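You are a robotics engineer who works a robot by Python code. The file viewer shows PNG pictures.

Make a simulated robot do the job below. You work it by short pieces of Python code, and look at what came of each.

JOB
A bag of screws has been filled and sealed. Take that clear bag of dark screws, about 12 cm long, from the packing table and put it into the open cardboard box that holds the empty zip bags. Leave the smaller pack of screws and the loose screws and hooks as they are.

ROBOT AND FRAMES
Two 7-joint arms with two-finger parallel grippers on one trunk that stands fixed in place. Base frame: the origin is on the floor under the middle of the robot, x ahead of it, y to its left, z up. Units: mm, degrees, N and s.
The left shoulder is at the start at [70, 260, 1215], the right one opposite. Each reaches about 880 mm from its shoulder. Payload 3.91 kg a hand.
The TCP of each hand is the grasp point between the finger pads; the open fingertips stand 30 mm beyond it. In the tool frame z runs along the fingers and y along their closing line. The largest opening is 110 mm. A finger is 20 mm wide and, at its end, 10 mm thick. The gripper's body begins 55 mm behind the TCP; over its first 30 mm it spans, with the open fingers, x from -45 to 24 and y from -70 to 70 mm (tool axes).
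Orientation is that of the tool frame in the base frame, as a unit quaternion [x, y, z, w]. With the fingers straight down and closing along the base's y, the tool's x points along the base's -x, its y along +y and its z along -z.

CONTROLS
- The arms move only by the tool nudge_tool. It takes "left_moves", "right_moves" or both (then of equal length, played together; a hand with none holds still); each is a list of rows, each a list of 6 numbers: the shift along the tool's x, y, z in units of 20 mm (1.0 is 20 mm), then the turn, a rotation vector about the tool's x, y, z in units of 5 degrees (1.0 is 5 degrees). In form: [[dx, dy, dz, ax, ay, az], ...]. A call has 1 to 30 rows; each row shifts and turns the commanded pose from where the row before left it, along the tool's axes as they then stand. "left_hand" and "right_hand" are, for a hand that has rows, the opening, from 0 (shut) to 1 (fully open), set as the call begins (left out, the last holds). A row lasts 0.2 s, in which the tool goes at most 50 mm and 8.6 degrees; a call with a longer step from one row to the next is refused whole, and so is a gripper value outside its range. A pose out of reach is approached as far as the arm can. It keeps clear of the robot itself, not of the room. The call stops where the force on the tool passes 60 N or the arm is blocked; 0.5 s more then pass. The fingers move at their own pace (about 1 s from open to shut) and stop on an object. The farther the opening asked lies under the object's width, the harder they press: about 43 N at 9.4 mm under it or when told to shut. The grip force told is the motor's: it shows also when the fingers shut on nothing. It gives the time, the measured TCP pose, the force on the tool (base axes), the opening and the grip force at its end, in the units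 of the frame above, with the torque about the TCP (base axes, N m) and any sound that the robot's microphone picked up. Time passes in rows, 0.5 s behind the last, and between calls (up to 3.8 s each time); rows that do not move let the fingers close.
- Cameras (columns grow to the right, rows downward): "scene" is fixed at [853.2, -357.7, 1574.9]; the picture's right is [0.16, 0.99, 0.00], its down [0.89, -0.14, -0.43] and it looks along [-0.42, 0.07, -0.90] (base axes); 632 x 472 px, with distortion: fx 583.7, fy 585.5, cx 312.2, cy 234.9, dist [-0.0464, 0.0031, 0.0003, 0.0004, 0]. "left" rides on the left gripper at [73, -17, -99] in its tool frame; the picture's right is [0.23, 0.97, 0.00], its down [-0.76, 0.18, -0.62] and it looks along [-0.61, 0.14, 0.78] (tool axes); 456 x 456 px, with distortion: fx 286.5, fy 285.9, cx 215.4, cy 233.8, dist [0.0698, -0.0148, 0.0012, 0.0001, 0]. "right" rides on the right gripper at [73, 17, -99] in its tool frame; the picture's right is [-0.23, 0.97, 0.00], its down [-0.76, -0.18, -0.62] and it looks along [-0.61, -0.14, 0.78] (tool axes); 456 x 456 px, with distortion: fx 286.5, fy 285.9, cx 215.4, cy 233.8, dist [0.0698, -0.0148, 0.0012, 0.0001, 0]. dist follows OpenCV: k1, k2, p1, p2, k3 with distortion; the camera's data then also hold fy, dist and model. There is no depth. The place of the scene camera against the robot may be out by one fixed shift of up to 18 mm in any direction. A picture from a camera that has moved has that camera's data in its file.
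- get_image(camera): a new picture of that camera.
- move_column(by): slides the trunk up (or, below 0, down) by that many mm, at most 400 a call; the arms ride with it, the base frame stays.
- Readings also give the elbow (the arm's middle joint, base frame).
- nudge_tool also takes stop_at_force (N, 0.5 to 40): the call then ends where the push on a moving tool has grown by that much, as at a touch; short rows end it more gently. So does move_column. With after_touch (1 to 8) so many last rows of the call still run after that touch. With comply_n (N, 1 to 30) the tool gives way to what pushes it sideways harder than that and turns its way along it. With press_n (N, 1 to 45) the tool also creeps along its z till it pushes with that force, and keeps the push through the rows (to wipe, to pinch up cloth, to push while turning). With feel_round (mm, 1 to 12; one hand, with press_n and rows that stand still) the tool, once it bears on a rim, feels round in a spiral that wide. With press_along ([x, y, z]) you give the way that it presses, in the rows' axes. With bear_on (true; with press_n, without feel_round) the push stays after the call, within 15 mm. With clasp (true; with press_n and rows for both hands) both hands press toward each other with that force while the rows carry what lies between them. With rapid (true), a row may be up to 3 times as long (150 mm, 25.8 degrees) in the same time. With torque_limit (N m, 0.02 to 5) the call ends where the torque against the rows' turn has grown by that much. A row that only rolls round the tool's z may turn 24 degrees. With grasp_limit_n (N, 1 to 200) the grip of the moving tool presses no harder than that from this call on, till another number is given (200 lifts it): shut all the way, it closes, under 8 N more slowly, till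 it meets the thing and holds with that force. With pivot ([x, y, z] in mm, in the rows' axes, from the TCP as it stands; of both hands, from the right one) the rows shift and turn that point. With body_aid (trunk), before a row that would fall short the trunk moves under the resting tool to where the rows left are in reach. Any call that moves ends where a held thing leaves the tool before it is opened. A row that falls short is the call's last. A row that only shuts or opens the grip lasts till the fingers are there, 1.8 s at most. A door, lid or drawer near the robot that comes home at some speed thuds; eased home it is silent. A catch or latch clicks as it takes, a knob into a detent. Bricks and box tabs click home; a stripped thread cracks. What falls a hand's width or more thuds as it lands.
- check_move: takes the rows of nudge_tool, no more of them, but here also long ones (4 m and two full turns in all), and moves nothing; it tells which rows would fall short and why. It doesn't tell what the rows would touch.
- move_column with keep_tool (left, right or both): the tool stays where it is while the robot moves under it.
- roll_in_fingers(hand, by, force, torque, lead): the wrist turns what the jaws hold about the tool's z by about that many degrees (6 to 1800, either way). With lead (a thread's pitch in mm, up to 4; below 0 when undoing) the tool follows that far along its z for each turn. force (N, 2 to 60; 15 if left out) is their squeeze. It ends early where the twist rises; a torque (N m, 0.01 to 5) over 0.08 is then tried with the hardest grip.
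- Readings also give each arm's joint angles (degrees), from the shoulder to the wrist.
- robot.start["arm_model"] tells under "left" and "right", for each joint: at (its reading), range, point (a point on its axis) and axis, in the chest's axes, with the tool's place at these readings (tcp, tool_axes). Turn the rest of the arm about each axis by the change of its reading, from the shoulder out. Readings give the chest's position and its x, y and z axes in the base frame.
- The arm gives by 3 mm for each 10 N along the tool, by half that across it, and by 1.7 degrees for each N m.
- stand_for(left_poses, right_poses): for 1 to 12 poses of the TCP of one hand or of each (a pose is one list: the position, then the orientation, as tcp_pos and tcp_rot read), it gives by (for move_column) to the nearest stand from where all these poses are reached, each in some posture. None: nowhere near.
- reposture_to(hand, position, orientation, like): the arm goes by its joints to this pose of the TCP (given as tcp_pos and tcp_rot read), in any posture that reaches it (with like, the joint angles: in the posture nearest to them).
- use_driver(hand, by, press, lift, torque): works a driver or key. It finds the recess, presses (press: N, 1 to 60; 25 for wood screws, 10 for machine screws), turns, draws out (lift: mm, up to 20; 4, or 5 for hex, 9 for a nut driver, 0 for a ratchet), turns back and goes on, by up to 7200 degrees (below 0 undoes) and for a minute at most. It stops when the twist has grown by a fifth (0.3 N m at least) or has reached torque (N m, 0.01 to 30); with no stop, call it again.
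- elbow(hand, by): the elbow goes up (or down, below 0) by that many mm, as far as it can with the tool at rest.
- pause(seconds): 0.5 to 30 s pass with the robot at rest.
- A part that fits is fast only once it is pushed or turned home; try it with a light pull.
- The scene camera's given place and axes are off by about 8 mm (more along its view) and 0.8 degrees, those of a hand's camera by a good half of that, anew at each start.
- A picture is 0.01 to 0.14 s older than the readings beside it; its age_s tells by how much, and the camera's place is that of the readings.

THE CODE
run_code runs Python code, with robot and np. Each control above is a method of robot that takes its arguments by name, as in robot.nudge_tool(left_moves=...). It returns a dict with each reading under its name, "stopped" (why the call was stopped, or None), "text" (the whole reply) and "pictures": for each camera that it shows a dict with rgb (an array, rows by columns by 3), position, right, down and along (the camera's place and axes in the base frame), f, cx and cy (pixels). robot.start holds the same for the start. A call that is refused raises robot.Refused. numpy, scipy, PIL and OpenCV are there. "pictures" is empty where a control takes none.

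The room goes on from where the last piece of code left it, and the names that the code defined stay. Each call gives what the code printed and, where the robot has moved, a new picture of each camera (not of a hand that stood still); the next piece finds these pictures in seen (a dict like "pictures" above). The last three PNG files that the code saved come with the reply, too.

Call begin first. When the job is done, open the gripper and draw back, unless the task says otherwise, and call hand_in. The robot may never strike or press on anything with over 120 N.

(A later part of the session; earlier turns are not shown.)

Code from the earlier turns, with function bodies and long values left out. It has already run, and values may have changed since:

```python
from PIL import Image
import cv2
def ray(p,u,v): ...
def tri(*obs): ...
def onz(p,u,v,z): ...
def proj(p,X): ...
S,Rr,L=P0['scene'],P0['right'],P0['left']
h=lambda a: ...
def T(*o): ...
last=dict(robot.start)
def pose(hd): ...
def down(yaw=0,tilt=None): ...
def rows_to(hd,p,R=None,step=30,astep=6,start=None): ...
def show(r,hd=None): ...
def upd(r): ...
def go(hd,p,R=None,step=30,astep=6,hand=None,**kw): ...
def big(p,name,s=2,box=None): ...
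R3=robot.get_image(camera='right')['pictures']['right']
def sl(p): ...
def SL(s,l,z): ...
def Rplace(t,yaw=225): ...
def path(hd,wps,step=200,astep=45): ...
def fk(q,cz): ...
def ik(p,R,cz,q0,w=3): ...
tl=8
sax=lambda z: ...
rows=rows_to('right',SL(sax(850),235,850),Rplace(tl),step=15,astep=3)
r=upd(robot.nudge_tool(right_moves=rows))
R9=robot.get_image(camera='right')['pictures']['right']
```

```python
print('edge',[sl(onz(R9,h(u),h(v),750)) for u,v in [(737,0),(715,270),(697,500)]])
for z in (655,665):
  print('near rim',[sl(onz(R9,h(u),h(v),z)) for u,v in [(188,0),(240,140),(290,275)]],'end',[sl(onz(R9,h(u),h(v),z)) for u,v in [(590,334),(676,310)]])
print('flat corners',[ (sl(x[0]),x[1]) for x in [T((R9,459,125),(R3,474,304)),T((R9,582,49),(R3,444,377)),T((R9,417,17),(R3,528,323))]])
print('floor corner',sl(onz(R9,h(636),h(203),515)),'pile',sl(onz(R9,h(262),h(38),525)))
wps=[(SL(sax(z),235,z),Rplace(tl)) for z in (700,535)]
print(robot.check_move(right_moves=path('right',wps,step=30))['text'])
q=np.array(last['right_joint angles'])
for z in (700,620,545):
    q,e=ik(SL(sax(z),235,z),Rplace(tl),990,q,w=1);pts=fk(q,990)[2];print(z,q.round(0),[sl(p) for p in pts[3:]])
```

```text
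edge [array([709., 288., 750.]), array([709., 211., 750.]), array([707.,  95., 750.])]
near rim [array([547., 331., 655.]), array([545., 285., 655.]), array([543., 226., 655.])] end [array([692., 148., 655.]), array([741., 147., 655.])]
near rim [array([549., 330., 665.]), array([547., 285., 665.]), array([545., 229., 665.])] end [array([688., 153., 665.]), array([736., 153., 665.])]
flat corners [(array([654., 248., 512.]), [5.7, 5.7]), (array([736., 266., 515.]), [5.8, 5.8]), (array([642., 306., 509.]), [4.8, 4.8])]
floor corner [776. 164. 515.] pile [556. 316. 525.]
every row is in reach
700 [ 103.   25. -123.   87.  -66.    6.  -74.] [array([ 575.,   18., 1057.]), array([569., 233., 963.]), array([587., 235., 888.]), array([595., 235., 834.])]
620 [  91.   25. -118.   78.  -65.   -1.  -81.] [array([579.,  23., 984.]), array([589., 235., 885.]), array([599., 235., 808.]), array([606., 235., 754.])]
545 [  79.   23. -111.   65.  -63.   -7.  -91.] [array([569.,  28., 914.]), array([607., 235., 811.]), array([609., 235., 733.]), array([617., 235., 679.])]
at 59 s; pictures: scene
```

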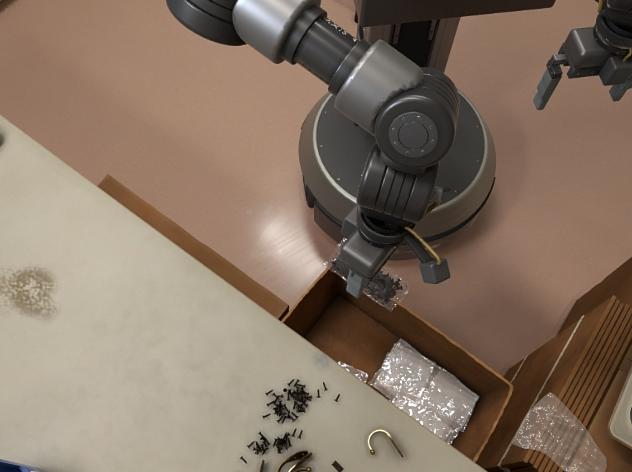

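```python
sax=lambda z:640-(z-550)*np.tan(np.radians(tl))
r=go('right',SL(sax(780),236,780),Rplace(tl),step=12)
r=go('right',SL(sax(680),236,680),Rplace(tl),step=5,stop_at_force=4)
print(sl(pose('right')[0]))
```

```text
stopped None; time_s 60.6; right_tcp_pos [595.3, -264.4, 780.4]; right_tcp_rot [0.922, 0.381, 0.023, 0.067]; right_contact_force [-0.9, -0.3, -1.7]; right_moment [0.0, -0.03, 0.02]; right_opening 48.1; right_grasp_force 16.7; right_joint angles [113.8, 23.7, -125.0, 89.6, -68.5, 14.4, -72.0]; right_elbow [404.6, -390.8, 1116.7]; 
stopped None; time_s 65.3; right_tcp_pos [607.7, -274.8, 680.1]; right_tcp_rot [0.922, 0.382, 0.028, 0.064]; right_contact_force [0.2, 0.0, -1.8]; right_moment [-0.03, 0.02, -0.01]; right_opening 48.1; right_grasp_force 16.4; right_joint angles [102.8, 23.5, -126.8, 84.1, -61.7, 6.9, -74.6]; right_elbow [419.8, -389.1, 1047.9]; 
[624. 235. 680.]
at 65 s; pictures: scene, right
```

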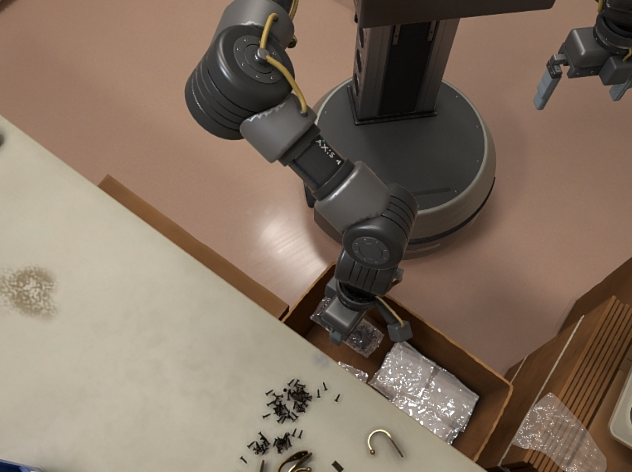

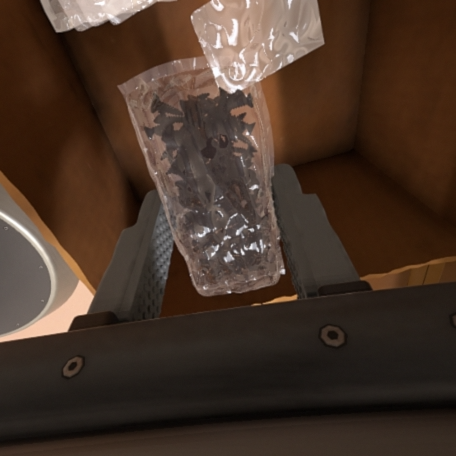

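```python
r=go('right',SL(sax(580)-2,234,580),Rplace(tl),step=5,stop_at_force=4)
print(sl(pose('right')[0]))
R10=robot.get_image(camera='right')['pictures']['right'];big(R10,'r10',2)
S4=robot.get_image(camera='scene')['pictures']['scene'];big(S4,'s4',4,(260,220,480,440))
```

```text
stopped None; time_s 70.0; right_tcp_pos [610.8, -281.0, 579.0]; right_tcp_rot [0.922, 0.382, 0.028, 0.063]; right_contact_force [-0.2, 0.9, -1.7]; right_moment [-0.01, 0.03, -0.02]; right_opening 48.1; right_grasp_force 16.0; right_joint angles [88.7, 22.7, -123.3, 73.0, -58.1, 0.3, -82.0]; right_elbow [428.9, -383.9, 964.2]; 
[631. 233. 579.]
at 70 s; pictures: scene, right, r10.png, s4.png
```

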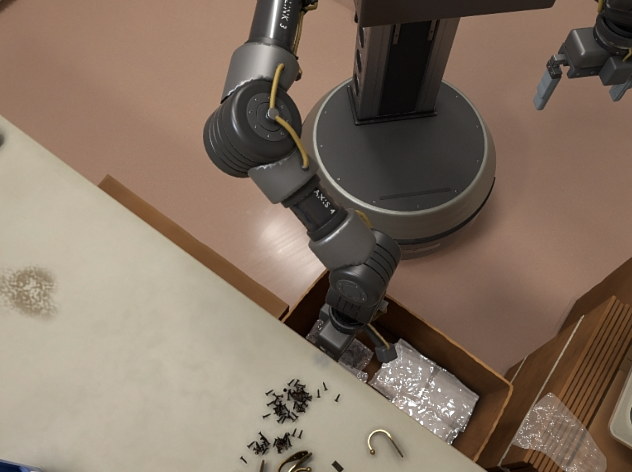

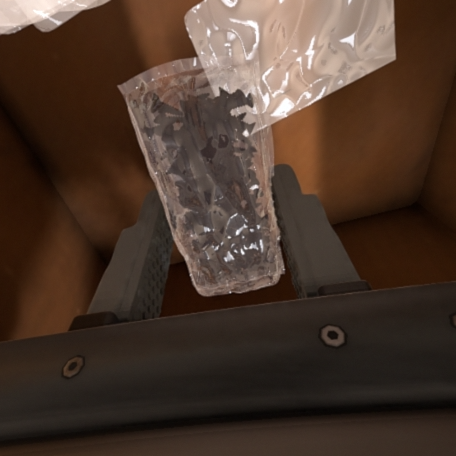

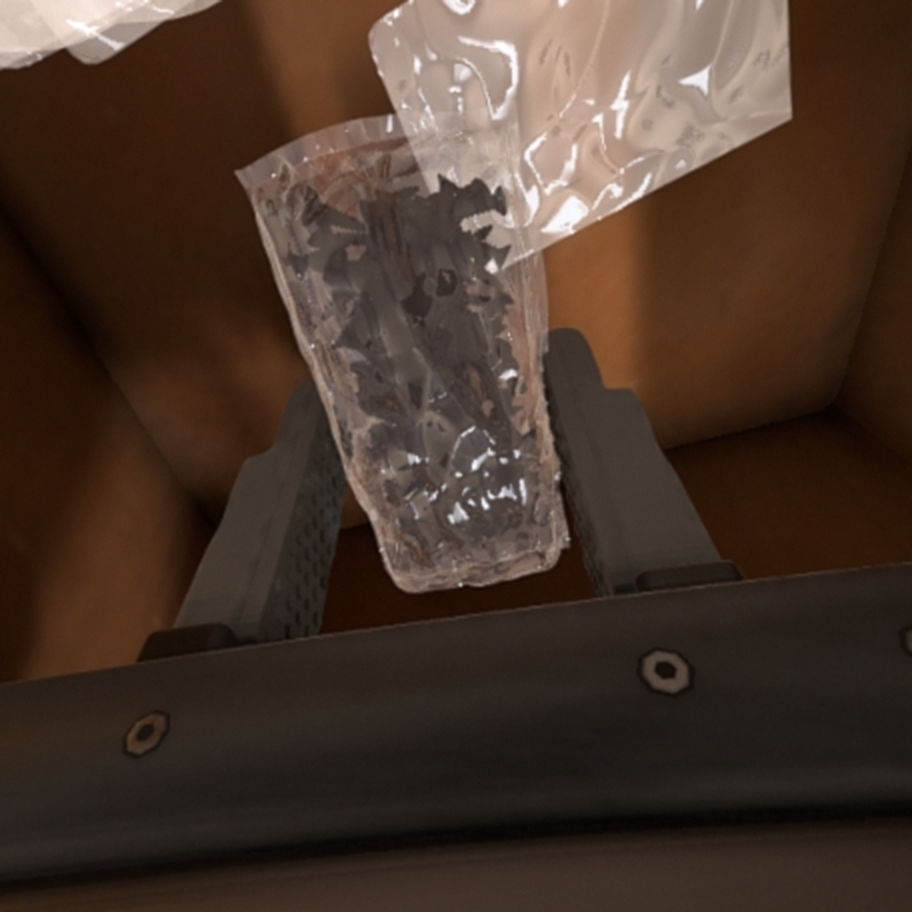

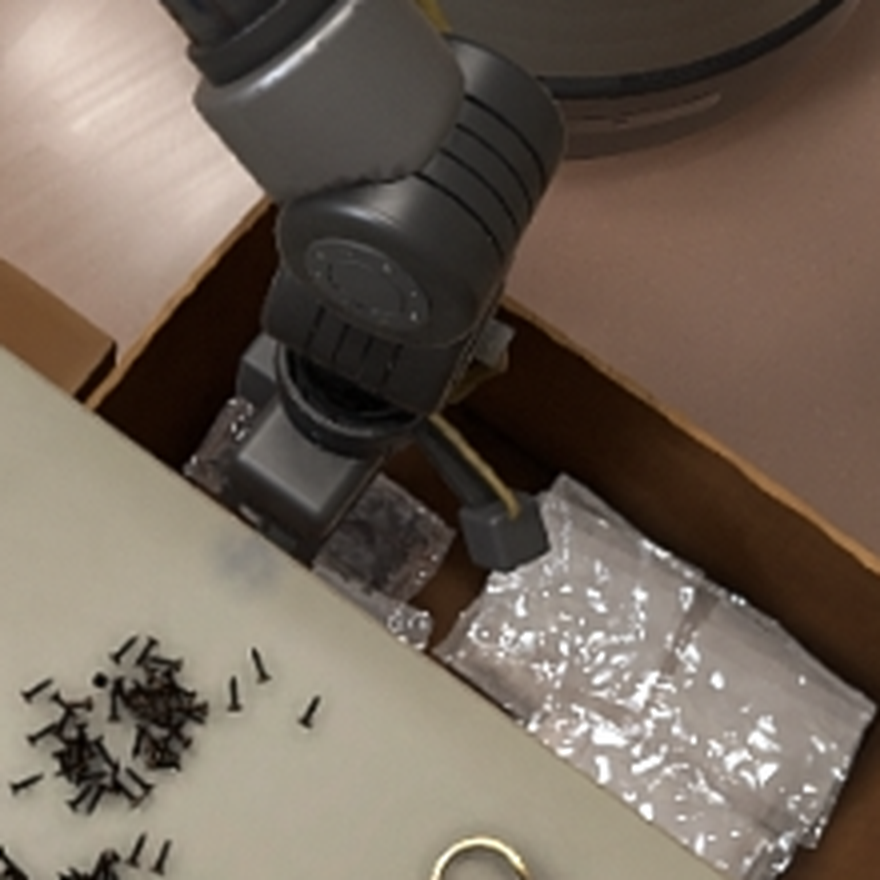

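```python
print('flat corner',[(sl(x[0]),x[1]) for x in [T((R9,582,49),(R10,791,118)),T((R9,459,125),(R10,497,270))]])
print('floor end edge',[sl(onz(R10,h(u),h(v),515)) for u,v in [(832,406),(670,446),(345,528)]])
r=go('right',SL(634,234,530),Rplace(tl),step=2,stop_at_force=3)
print(sl(pose('right')[0]))
r=upd(robot.pause(seconds=0.6));show(r,'right')
```

```text
flat corner [(array([739., 264., 523.]), [1.5, 1.5]), (array([659., 247., 524.]), [1.6, 1.6])]
floor end edge [array([774., 160., 515.]), array([715., 161., 515.]), array([590., 164., 515.])]
stopped stopped in row 15 (right hand): the force on the tool changed by as much as was asked; the commanded pose now lies on the row's line, as far along as the tool got; time_s 73.6; right_tcp_pos [613.6, -284.8, 553.4]; right_tcp_rot [0.922, 0.382, 0.028, 0.063]; right_contact_force [-0.8, -0.5, -2.0]; right_moment [0.01, -0.04, -0.01]; right_opening 48.1; right_grasp_force 16.6; right_joint angles [85.8, 21.7, -124.0, 69.3, -55.9, 0.2, -83.7]; right_elbow [426.9, -373.2, 945.5]; 
[635. 232. 553.]
stopped None; time_s 74.2; right_tcp_pos [613.7, -284.8, 553.4]; right_tcp_rot [0.922, 0.382, 0.028, 0.063]; right_contact_force [-0.4, 0.3, -1.9]; right_moment [0.01, 0.02, 0.0]; right_opening 48.1; right_grasp_force 16.8; right_joint angles [85.8, 21.7, -124.0, 69.3, -55.9, 0.2, -83.7]; right_elbow [426.9, -373.2, 945.5];
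at 74 s; pictures: scene, right
```

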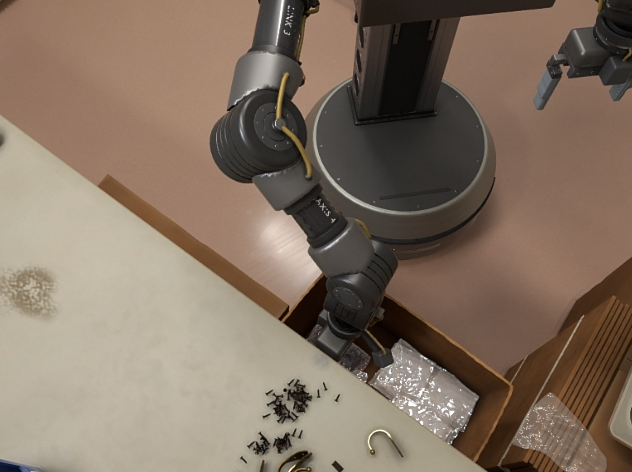

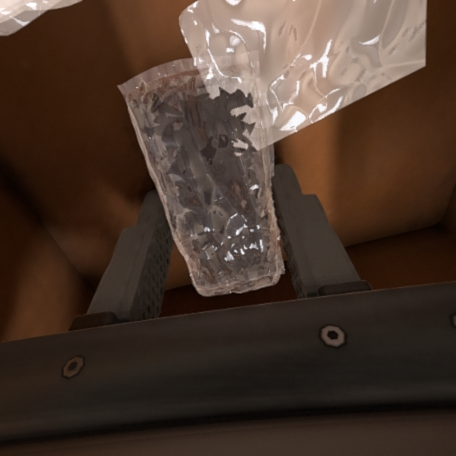

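```python
r=upd(robot.nudge_tool(right_moves=[[0]*6]*5,right_hand=0.6));show(r,'right');print(r['text'][-400:])
```

```text
stopped None; time_s 75.9; right_tcp_pos [613.4, -284.6, 554.8]; right_tcp_rot [0.921, 0.383, 0.026, 0.063]; right_contact_force [0.4, -1.5, 1.7]; right_moment [0.04, 0.06, 0.01]; right_opening 66.2; right_grasp_force 0.1; right_joint angles [85.8, 21.7, -124.0, 69.2, -55.9, 0.4, -83.8]; right_elbow [426.9, -373.2, 945.5]; 
-0.4, 1.24]
right_moment: [0.04, 0.06, 0.01]
right_opening: 66.2
right_grasp_force: 0.1
right_joint angles: [85.8, 21.7, -124.0, 69.2, -55.9, 0.4, -83.8]
right_elbow: [426.9, -373.2, 945.5]
right joints allow a turn about the tool's z of: [280.0, -100.0]
trunk travel left (down, up): [-500.0, 440.0]
chest position: [-0.8, -0.2, 990.1]
chest axes: [[1.0, 0.0, 0.0], [0.0, 1.0, 0.0], [0.0, 0.0, 1.0]]
at 76 s; pictures: scene, right
```

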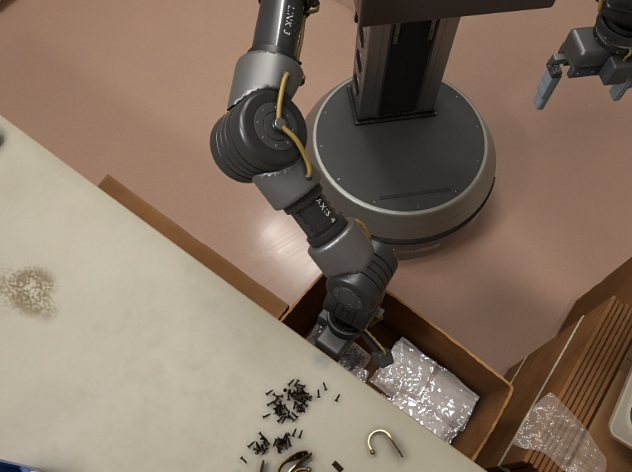

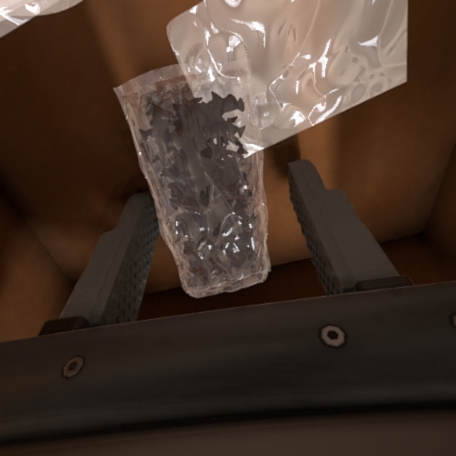

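```python
r=go('right',SL(sax(650)-3,233,650),Rplace(tl),step=5,stop_at_force=6)
if r['stopped'] is None:
    r=go('right',SL(sax(780)-3,235,780),Rplace(tl),step=5,stop_at_force=6)
print(sl(pose('right')[0]))
```

```text
stopped None; time_s 80.4; right_tcp_pos [605.3, -276.1, 646.7]; right_tcp_rot [0.921, 0.382, 0.025, 0.068]; right_contact_force [0.0, 0.0, 0.2]; right_moment [-0.03, 0.0, 0.0]; right_opening 66.3; right_grasp_force 0.1; right_joint angles [95.9, 24.8, -120.4, 81.0, -65.2, 1.4, -78.1]; right_elbow [422.5, -393.8, 1011.8]; 
stopped None; time_s 86.2; right_tcp_pos [594.7, -259.9, 784.3]; right_tcp_rot [0.922, 0.382, 0.028, 0.064]; right_contact_force [0.0, 0.9, 0.4]; right_moment [0.0, 0.06, 0.0]; right_opening 66.3; right_grasp_force 0.0; right_joint angles [111.9, 25.0, -119.8, 89.6, -72.3, 12.2, -72.7]; right_elbow [407.2, -397.6, 1108.6]; 
[604. 237. 784.]
at 86 s; pictures: scene, right
```

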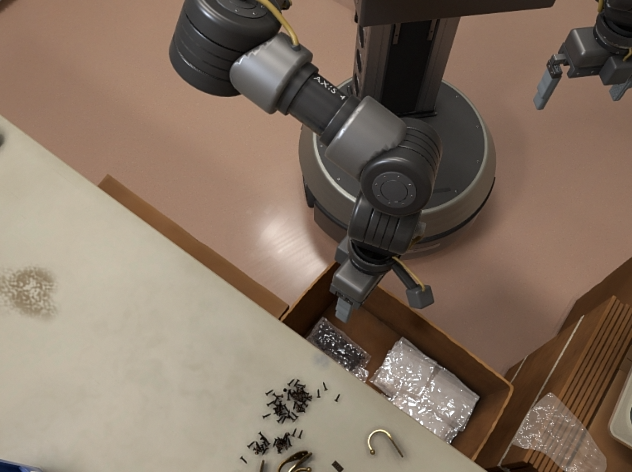

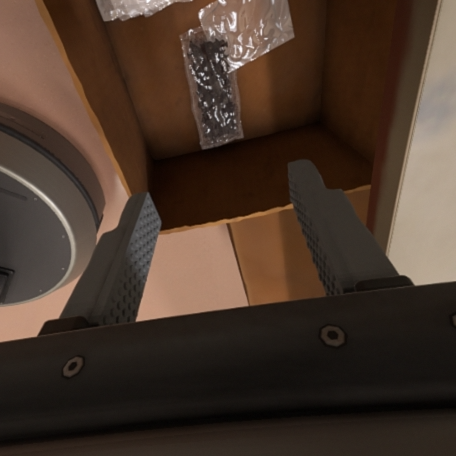

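```python
r=go('right',SL(590,235,870),Rplace(tl),step=20)
r=go('right',[470,-360,910],down(200),step=20,hand=1.0)
r=upd(robot.pause(seconds=2))
S5=robot.get_image(camera='scene')['pictures']['scene']
a=Image.fromarray(S['rgb']).crop((220,240,632,472));b=Image.fromarray(S5['rgb']).crop((220,240,632,472))
im=Image.new('RGB',(412,464));im.paste(a,(0,0));im.paste(b,(0,232));im.resize((412*3,464*3),Image.LANCZOS).save('cmp.png')
g0=cv2.cvtColor(S['rgb'],cv2.COLOR_RGB2GRAY);g1=cv2.cvtColor(S5['rgb'],cv2.COLOR_RGB2GRAY)
for nm,(u,v) in dict(boxA=(335,268),boxB=(505,385),screws=(290,400),hook=(385,442)).items():
    m=cv2.matchTemplate(g1[v-24:v+24,u-24:u+24],g0[v-14:v+14,u-14:u+14],cv2.TM_CCOEFF_NORMED);print(nm,np.array(cv2.minMaxLoc(m)[3])-10,round(m.max(),2))
```

```text
stopped None; time_s 87.7; right_tcp_pos [583.2, -252.7, 868.5]; right_tcp_rot [0.922, 0.382, 0.028, 0.064]; right_contact_force [0.1, -0.5, -0.3]; right_moment [-0.03, 0.06, -0.01]; right_opening 66.3; right_grasp_force 0.0; right_joint angles [124.4, 22.7, -124.2, 92.1, -72.3, 23.0, -70.9]; right_elbow [376.0, -382.5, 1177.5]; 
stopped None; time_s 89.9; right_tcp_pos [471.5, -357.9, 910.6]; right_tcp_rot [0.985, 0.173, -0.002, 0.0]; right_contact_force [0.6, -0.2, -0.3]; right_moment [0.0, 0.0, -0.02]; right_opening 110.0; right_grasp_force 0.0; right_joint angles [139.5, 43.2, -129.4, 110.8, -76.2, 31.2, -50.8]; right_elbow [275.7, -500.2, 1199.5]; 
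boxA [ 3 -3] 0.92
boxB [0 0] 0.98
screws [0 0] 1.0
hook [0 0] 1.0
at 92 s; pictures: scene, right, cmp.png
```

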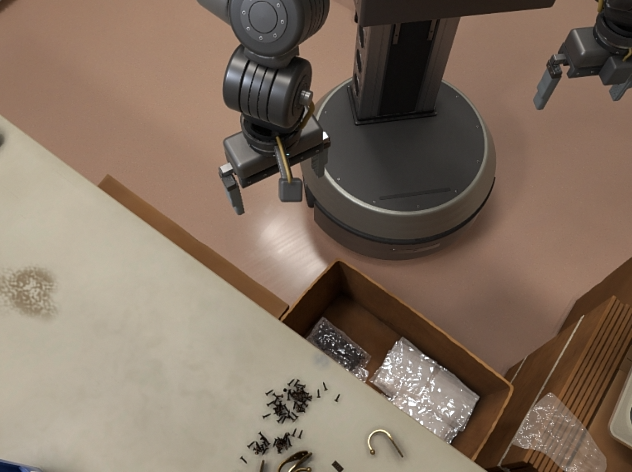

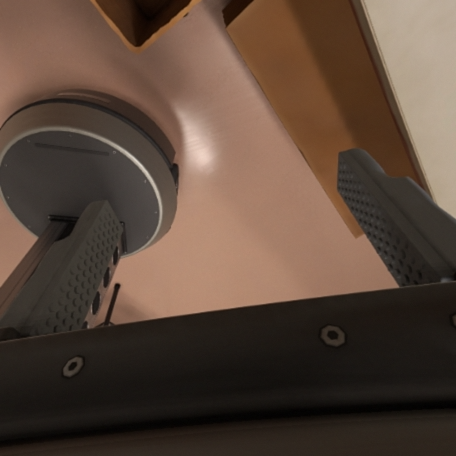

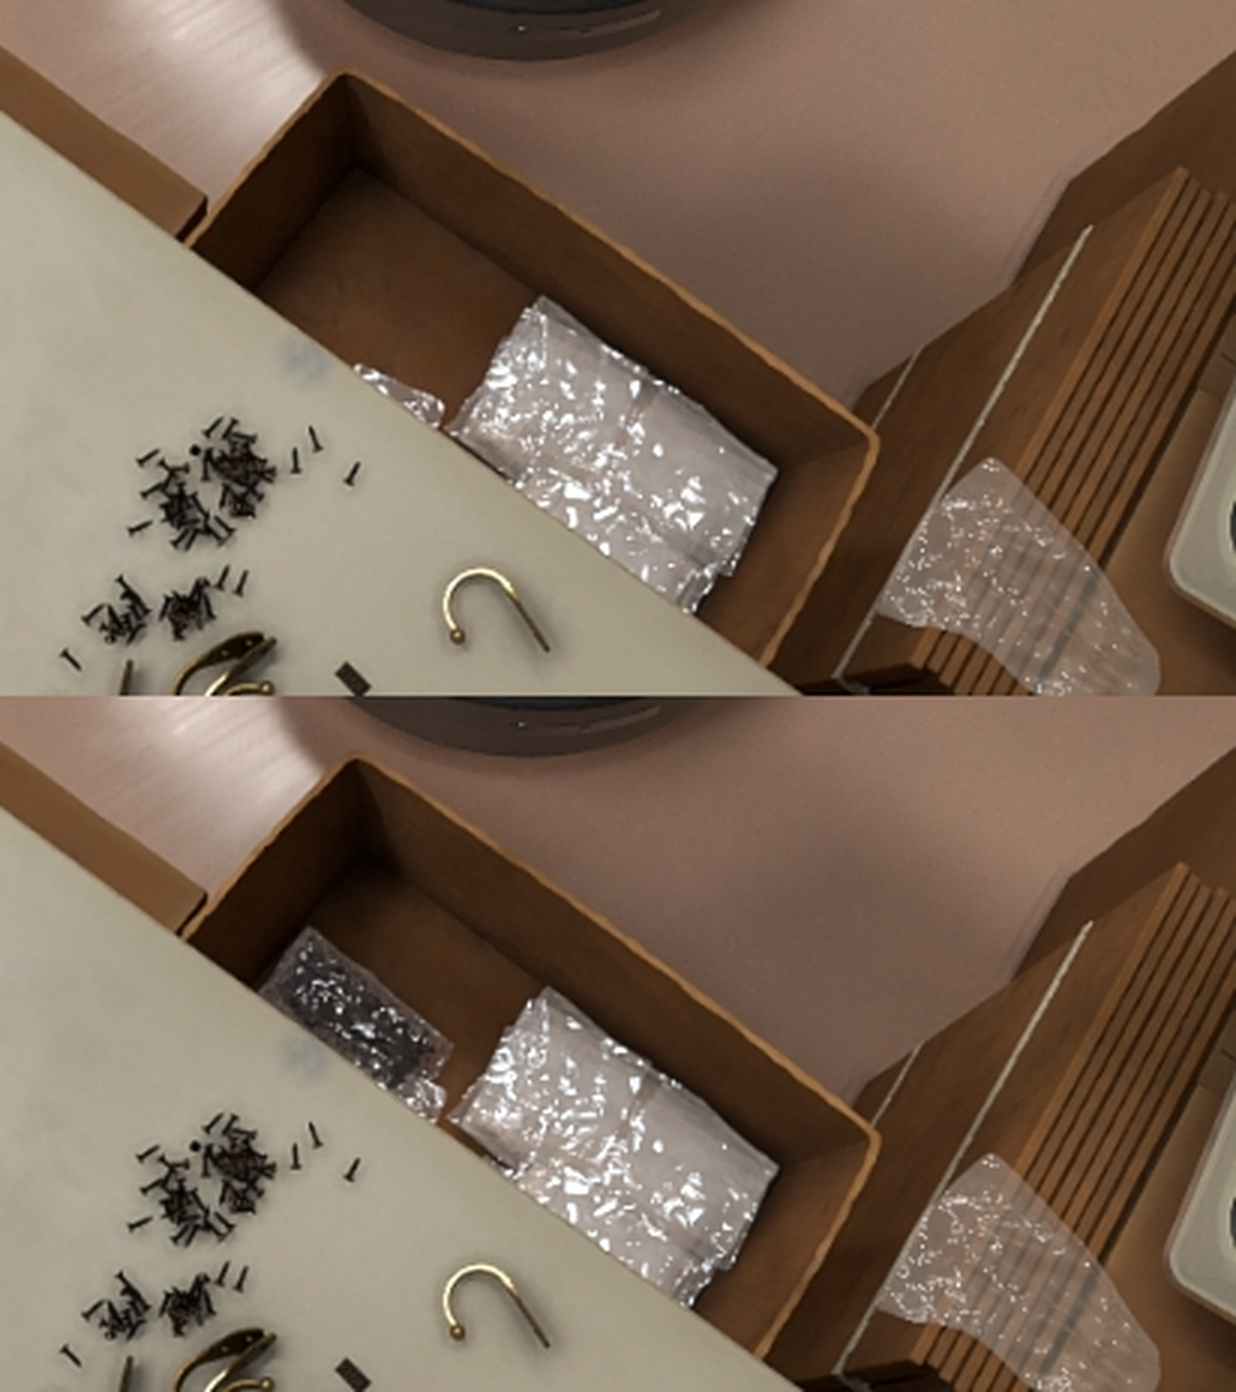

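Request:
hand_in()

```text
Handed in.
```

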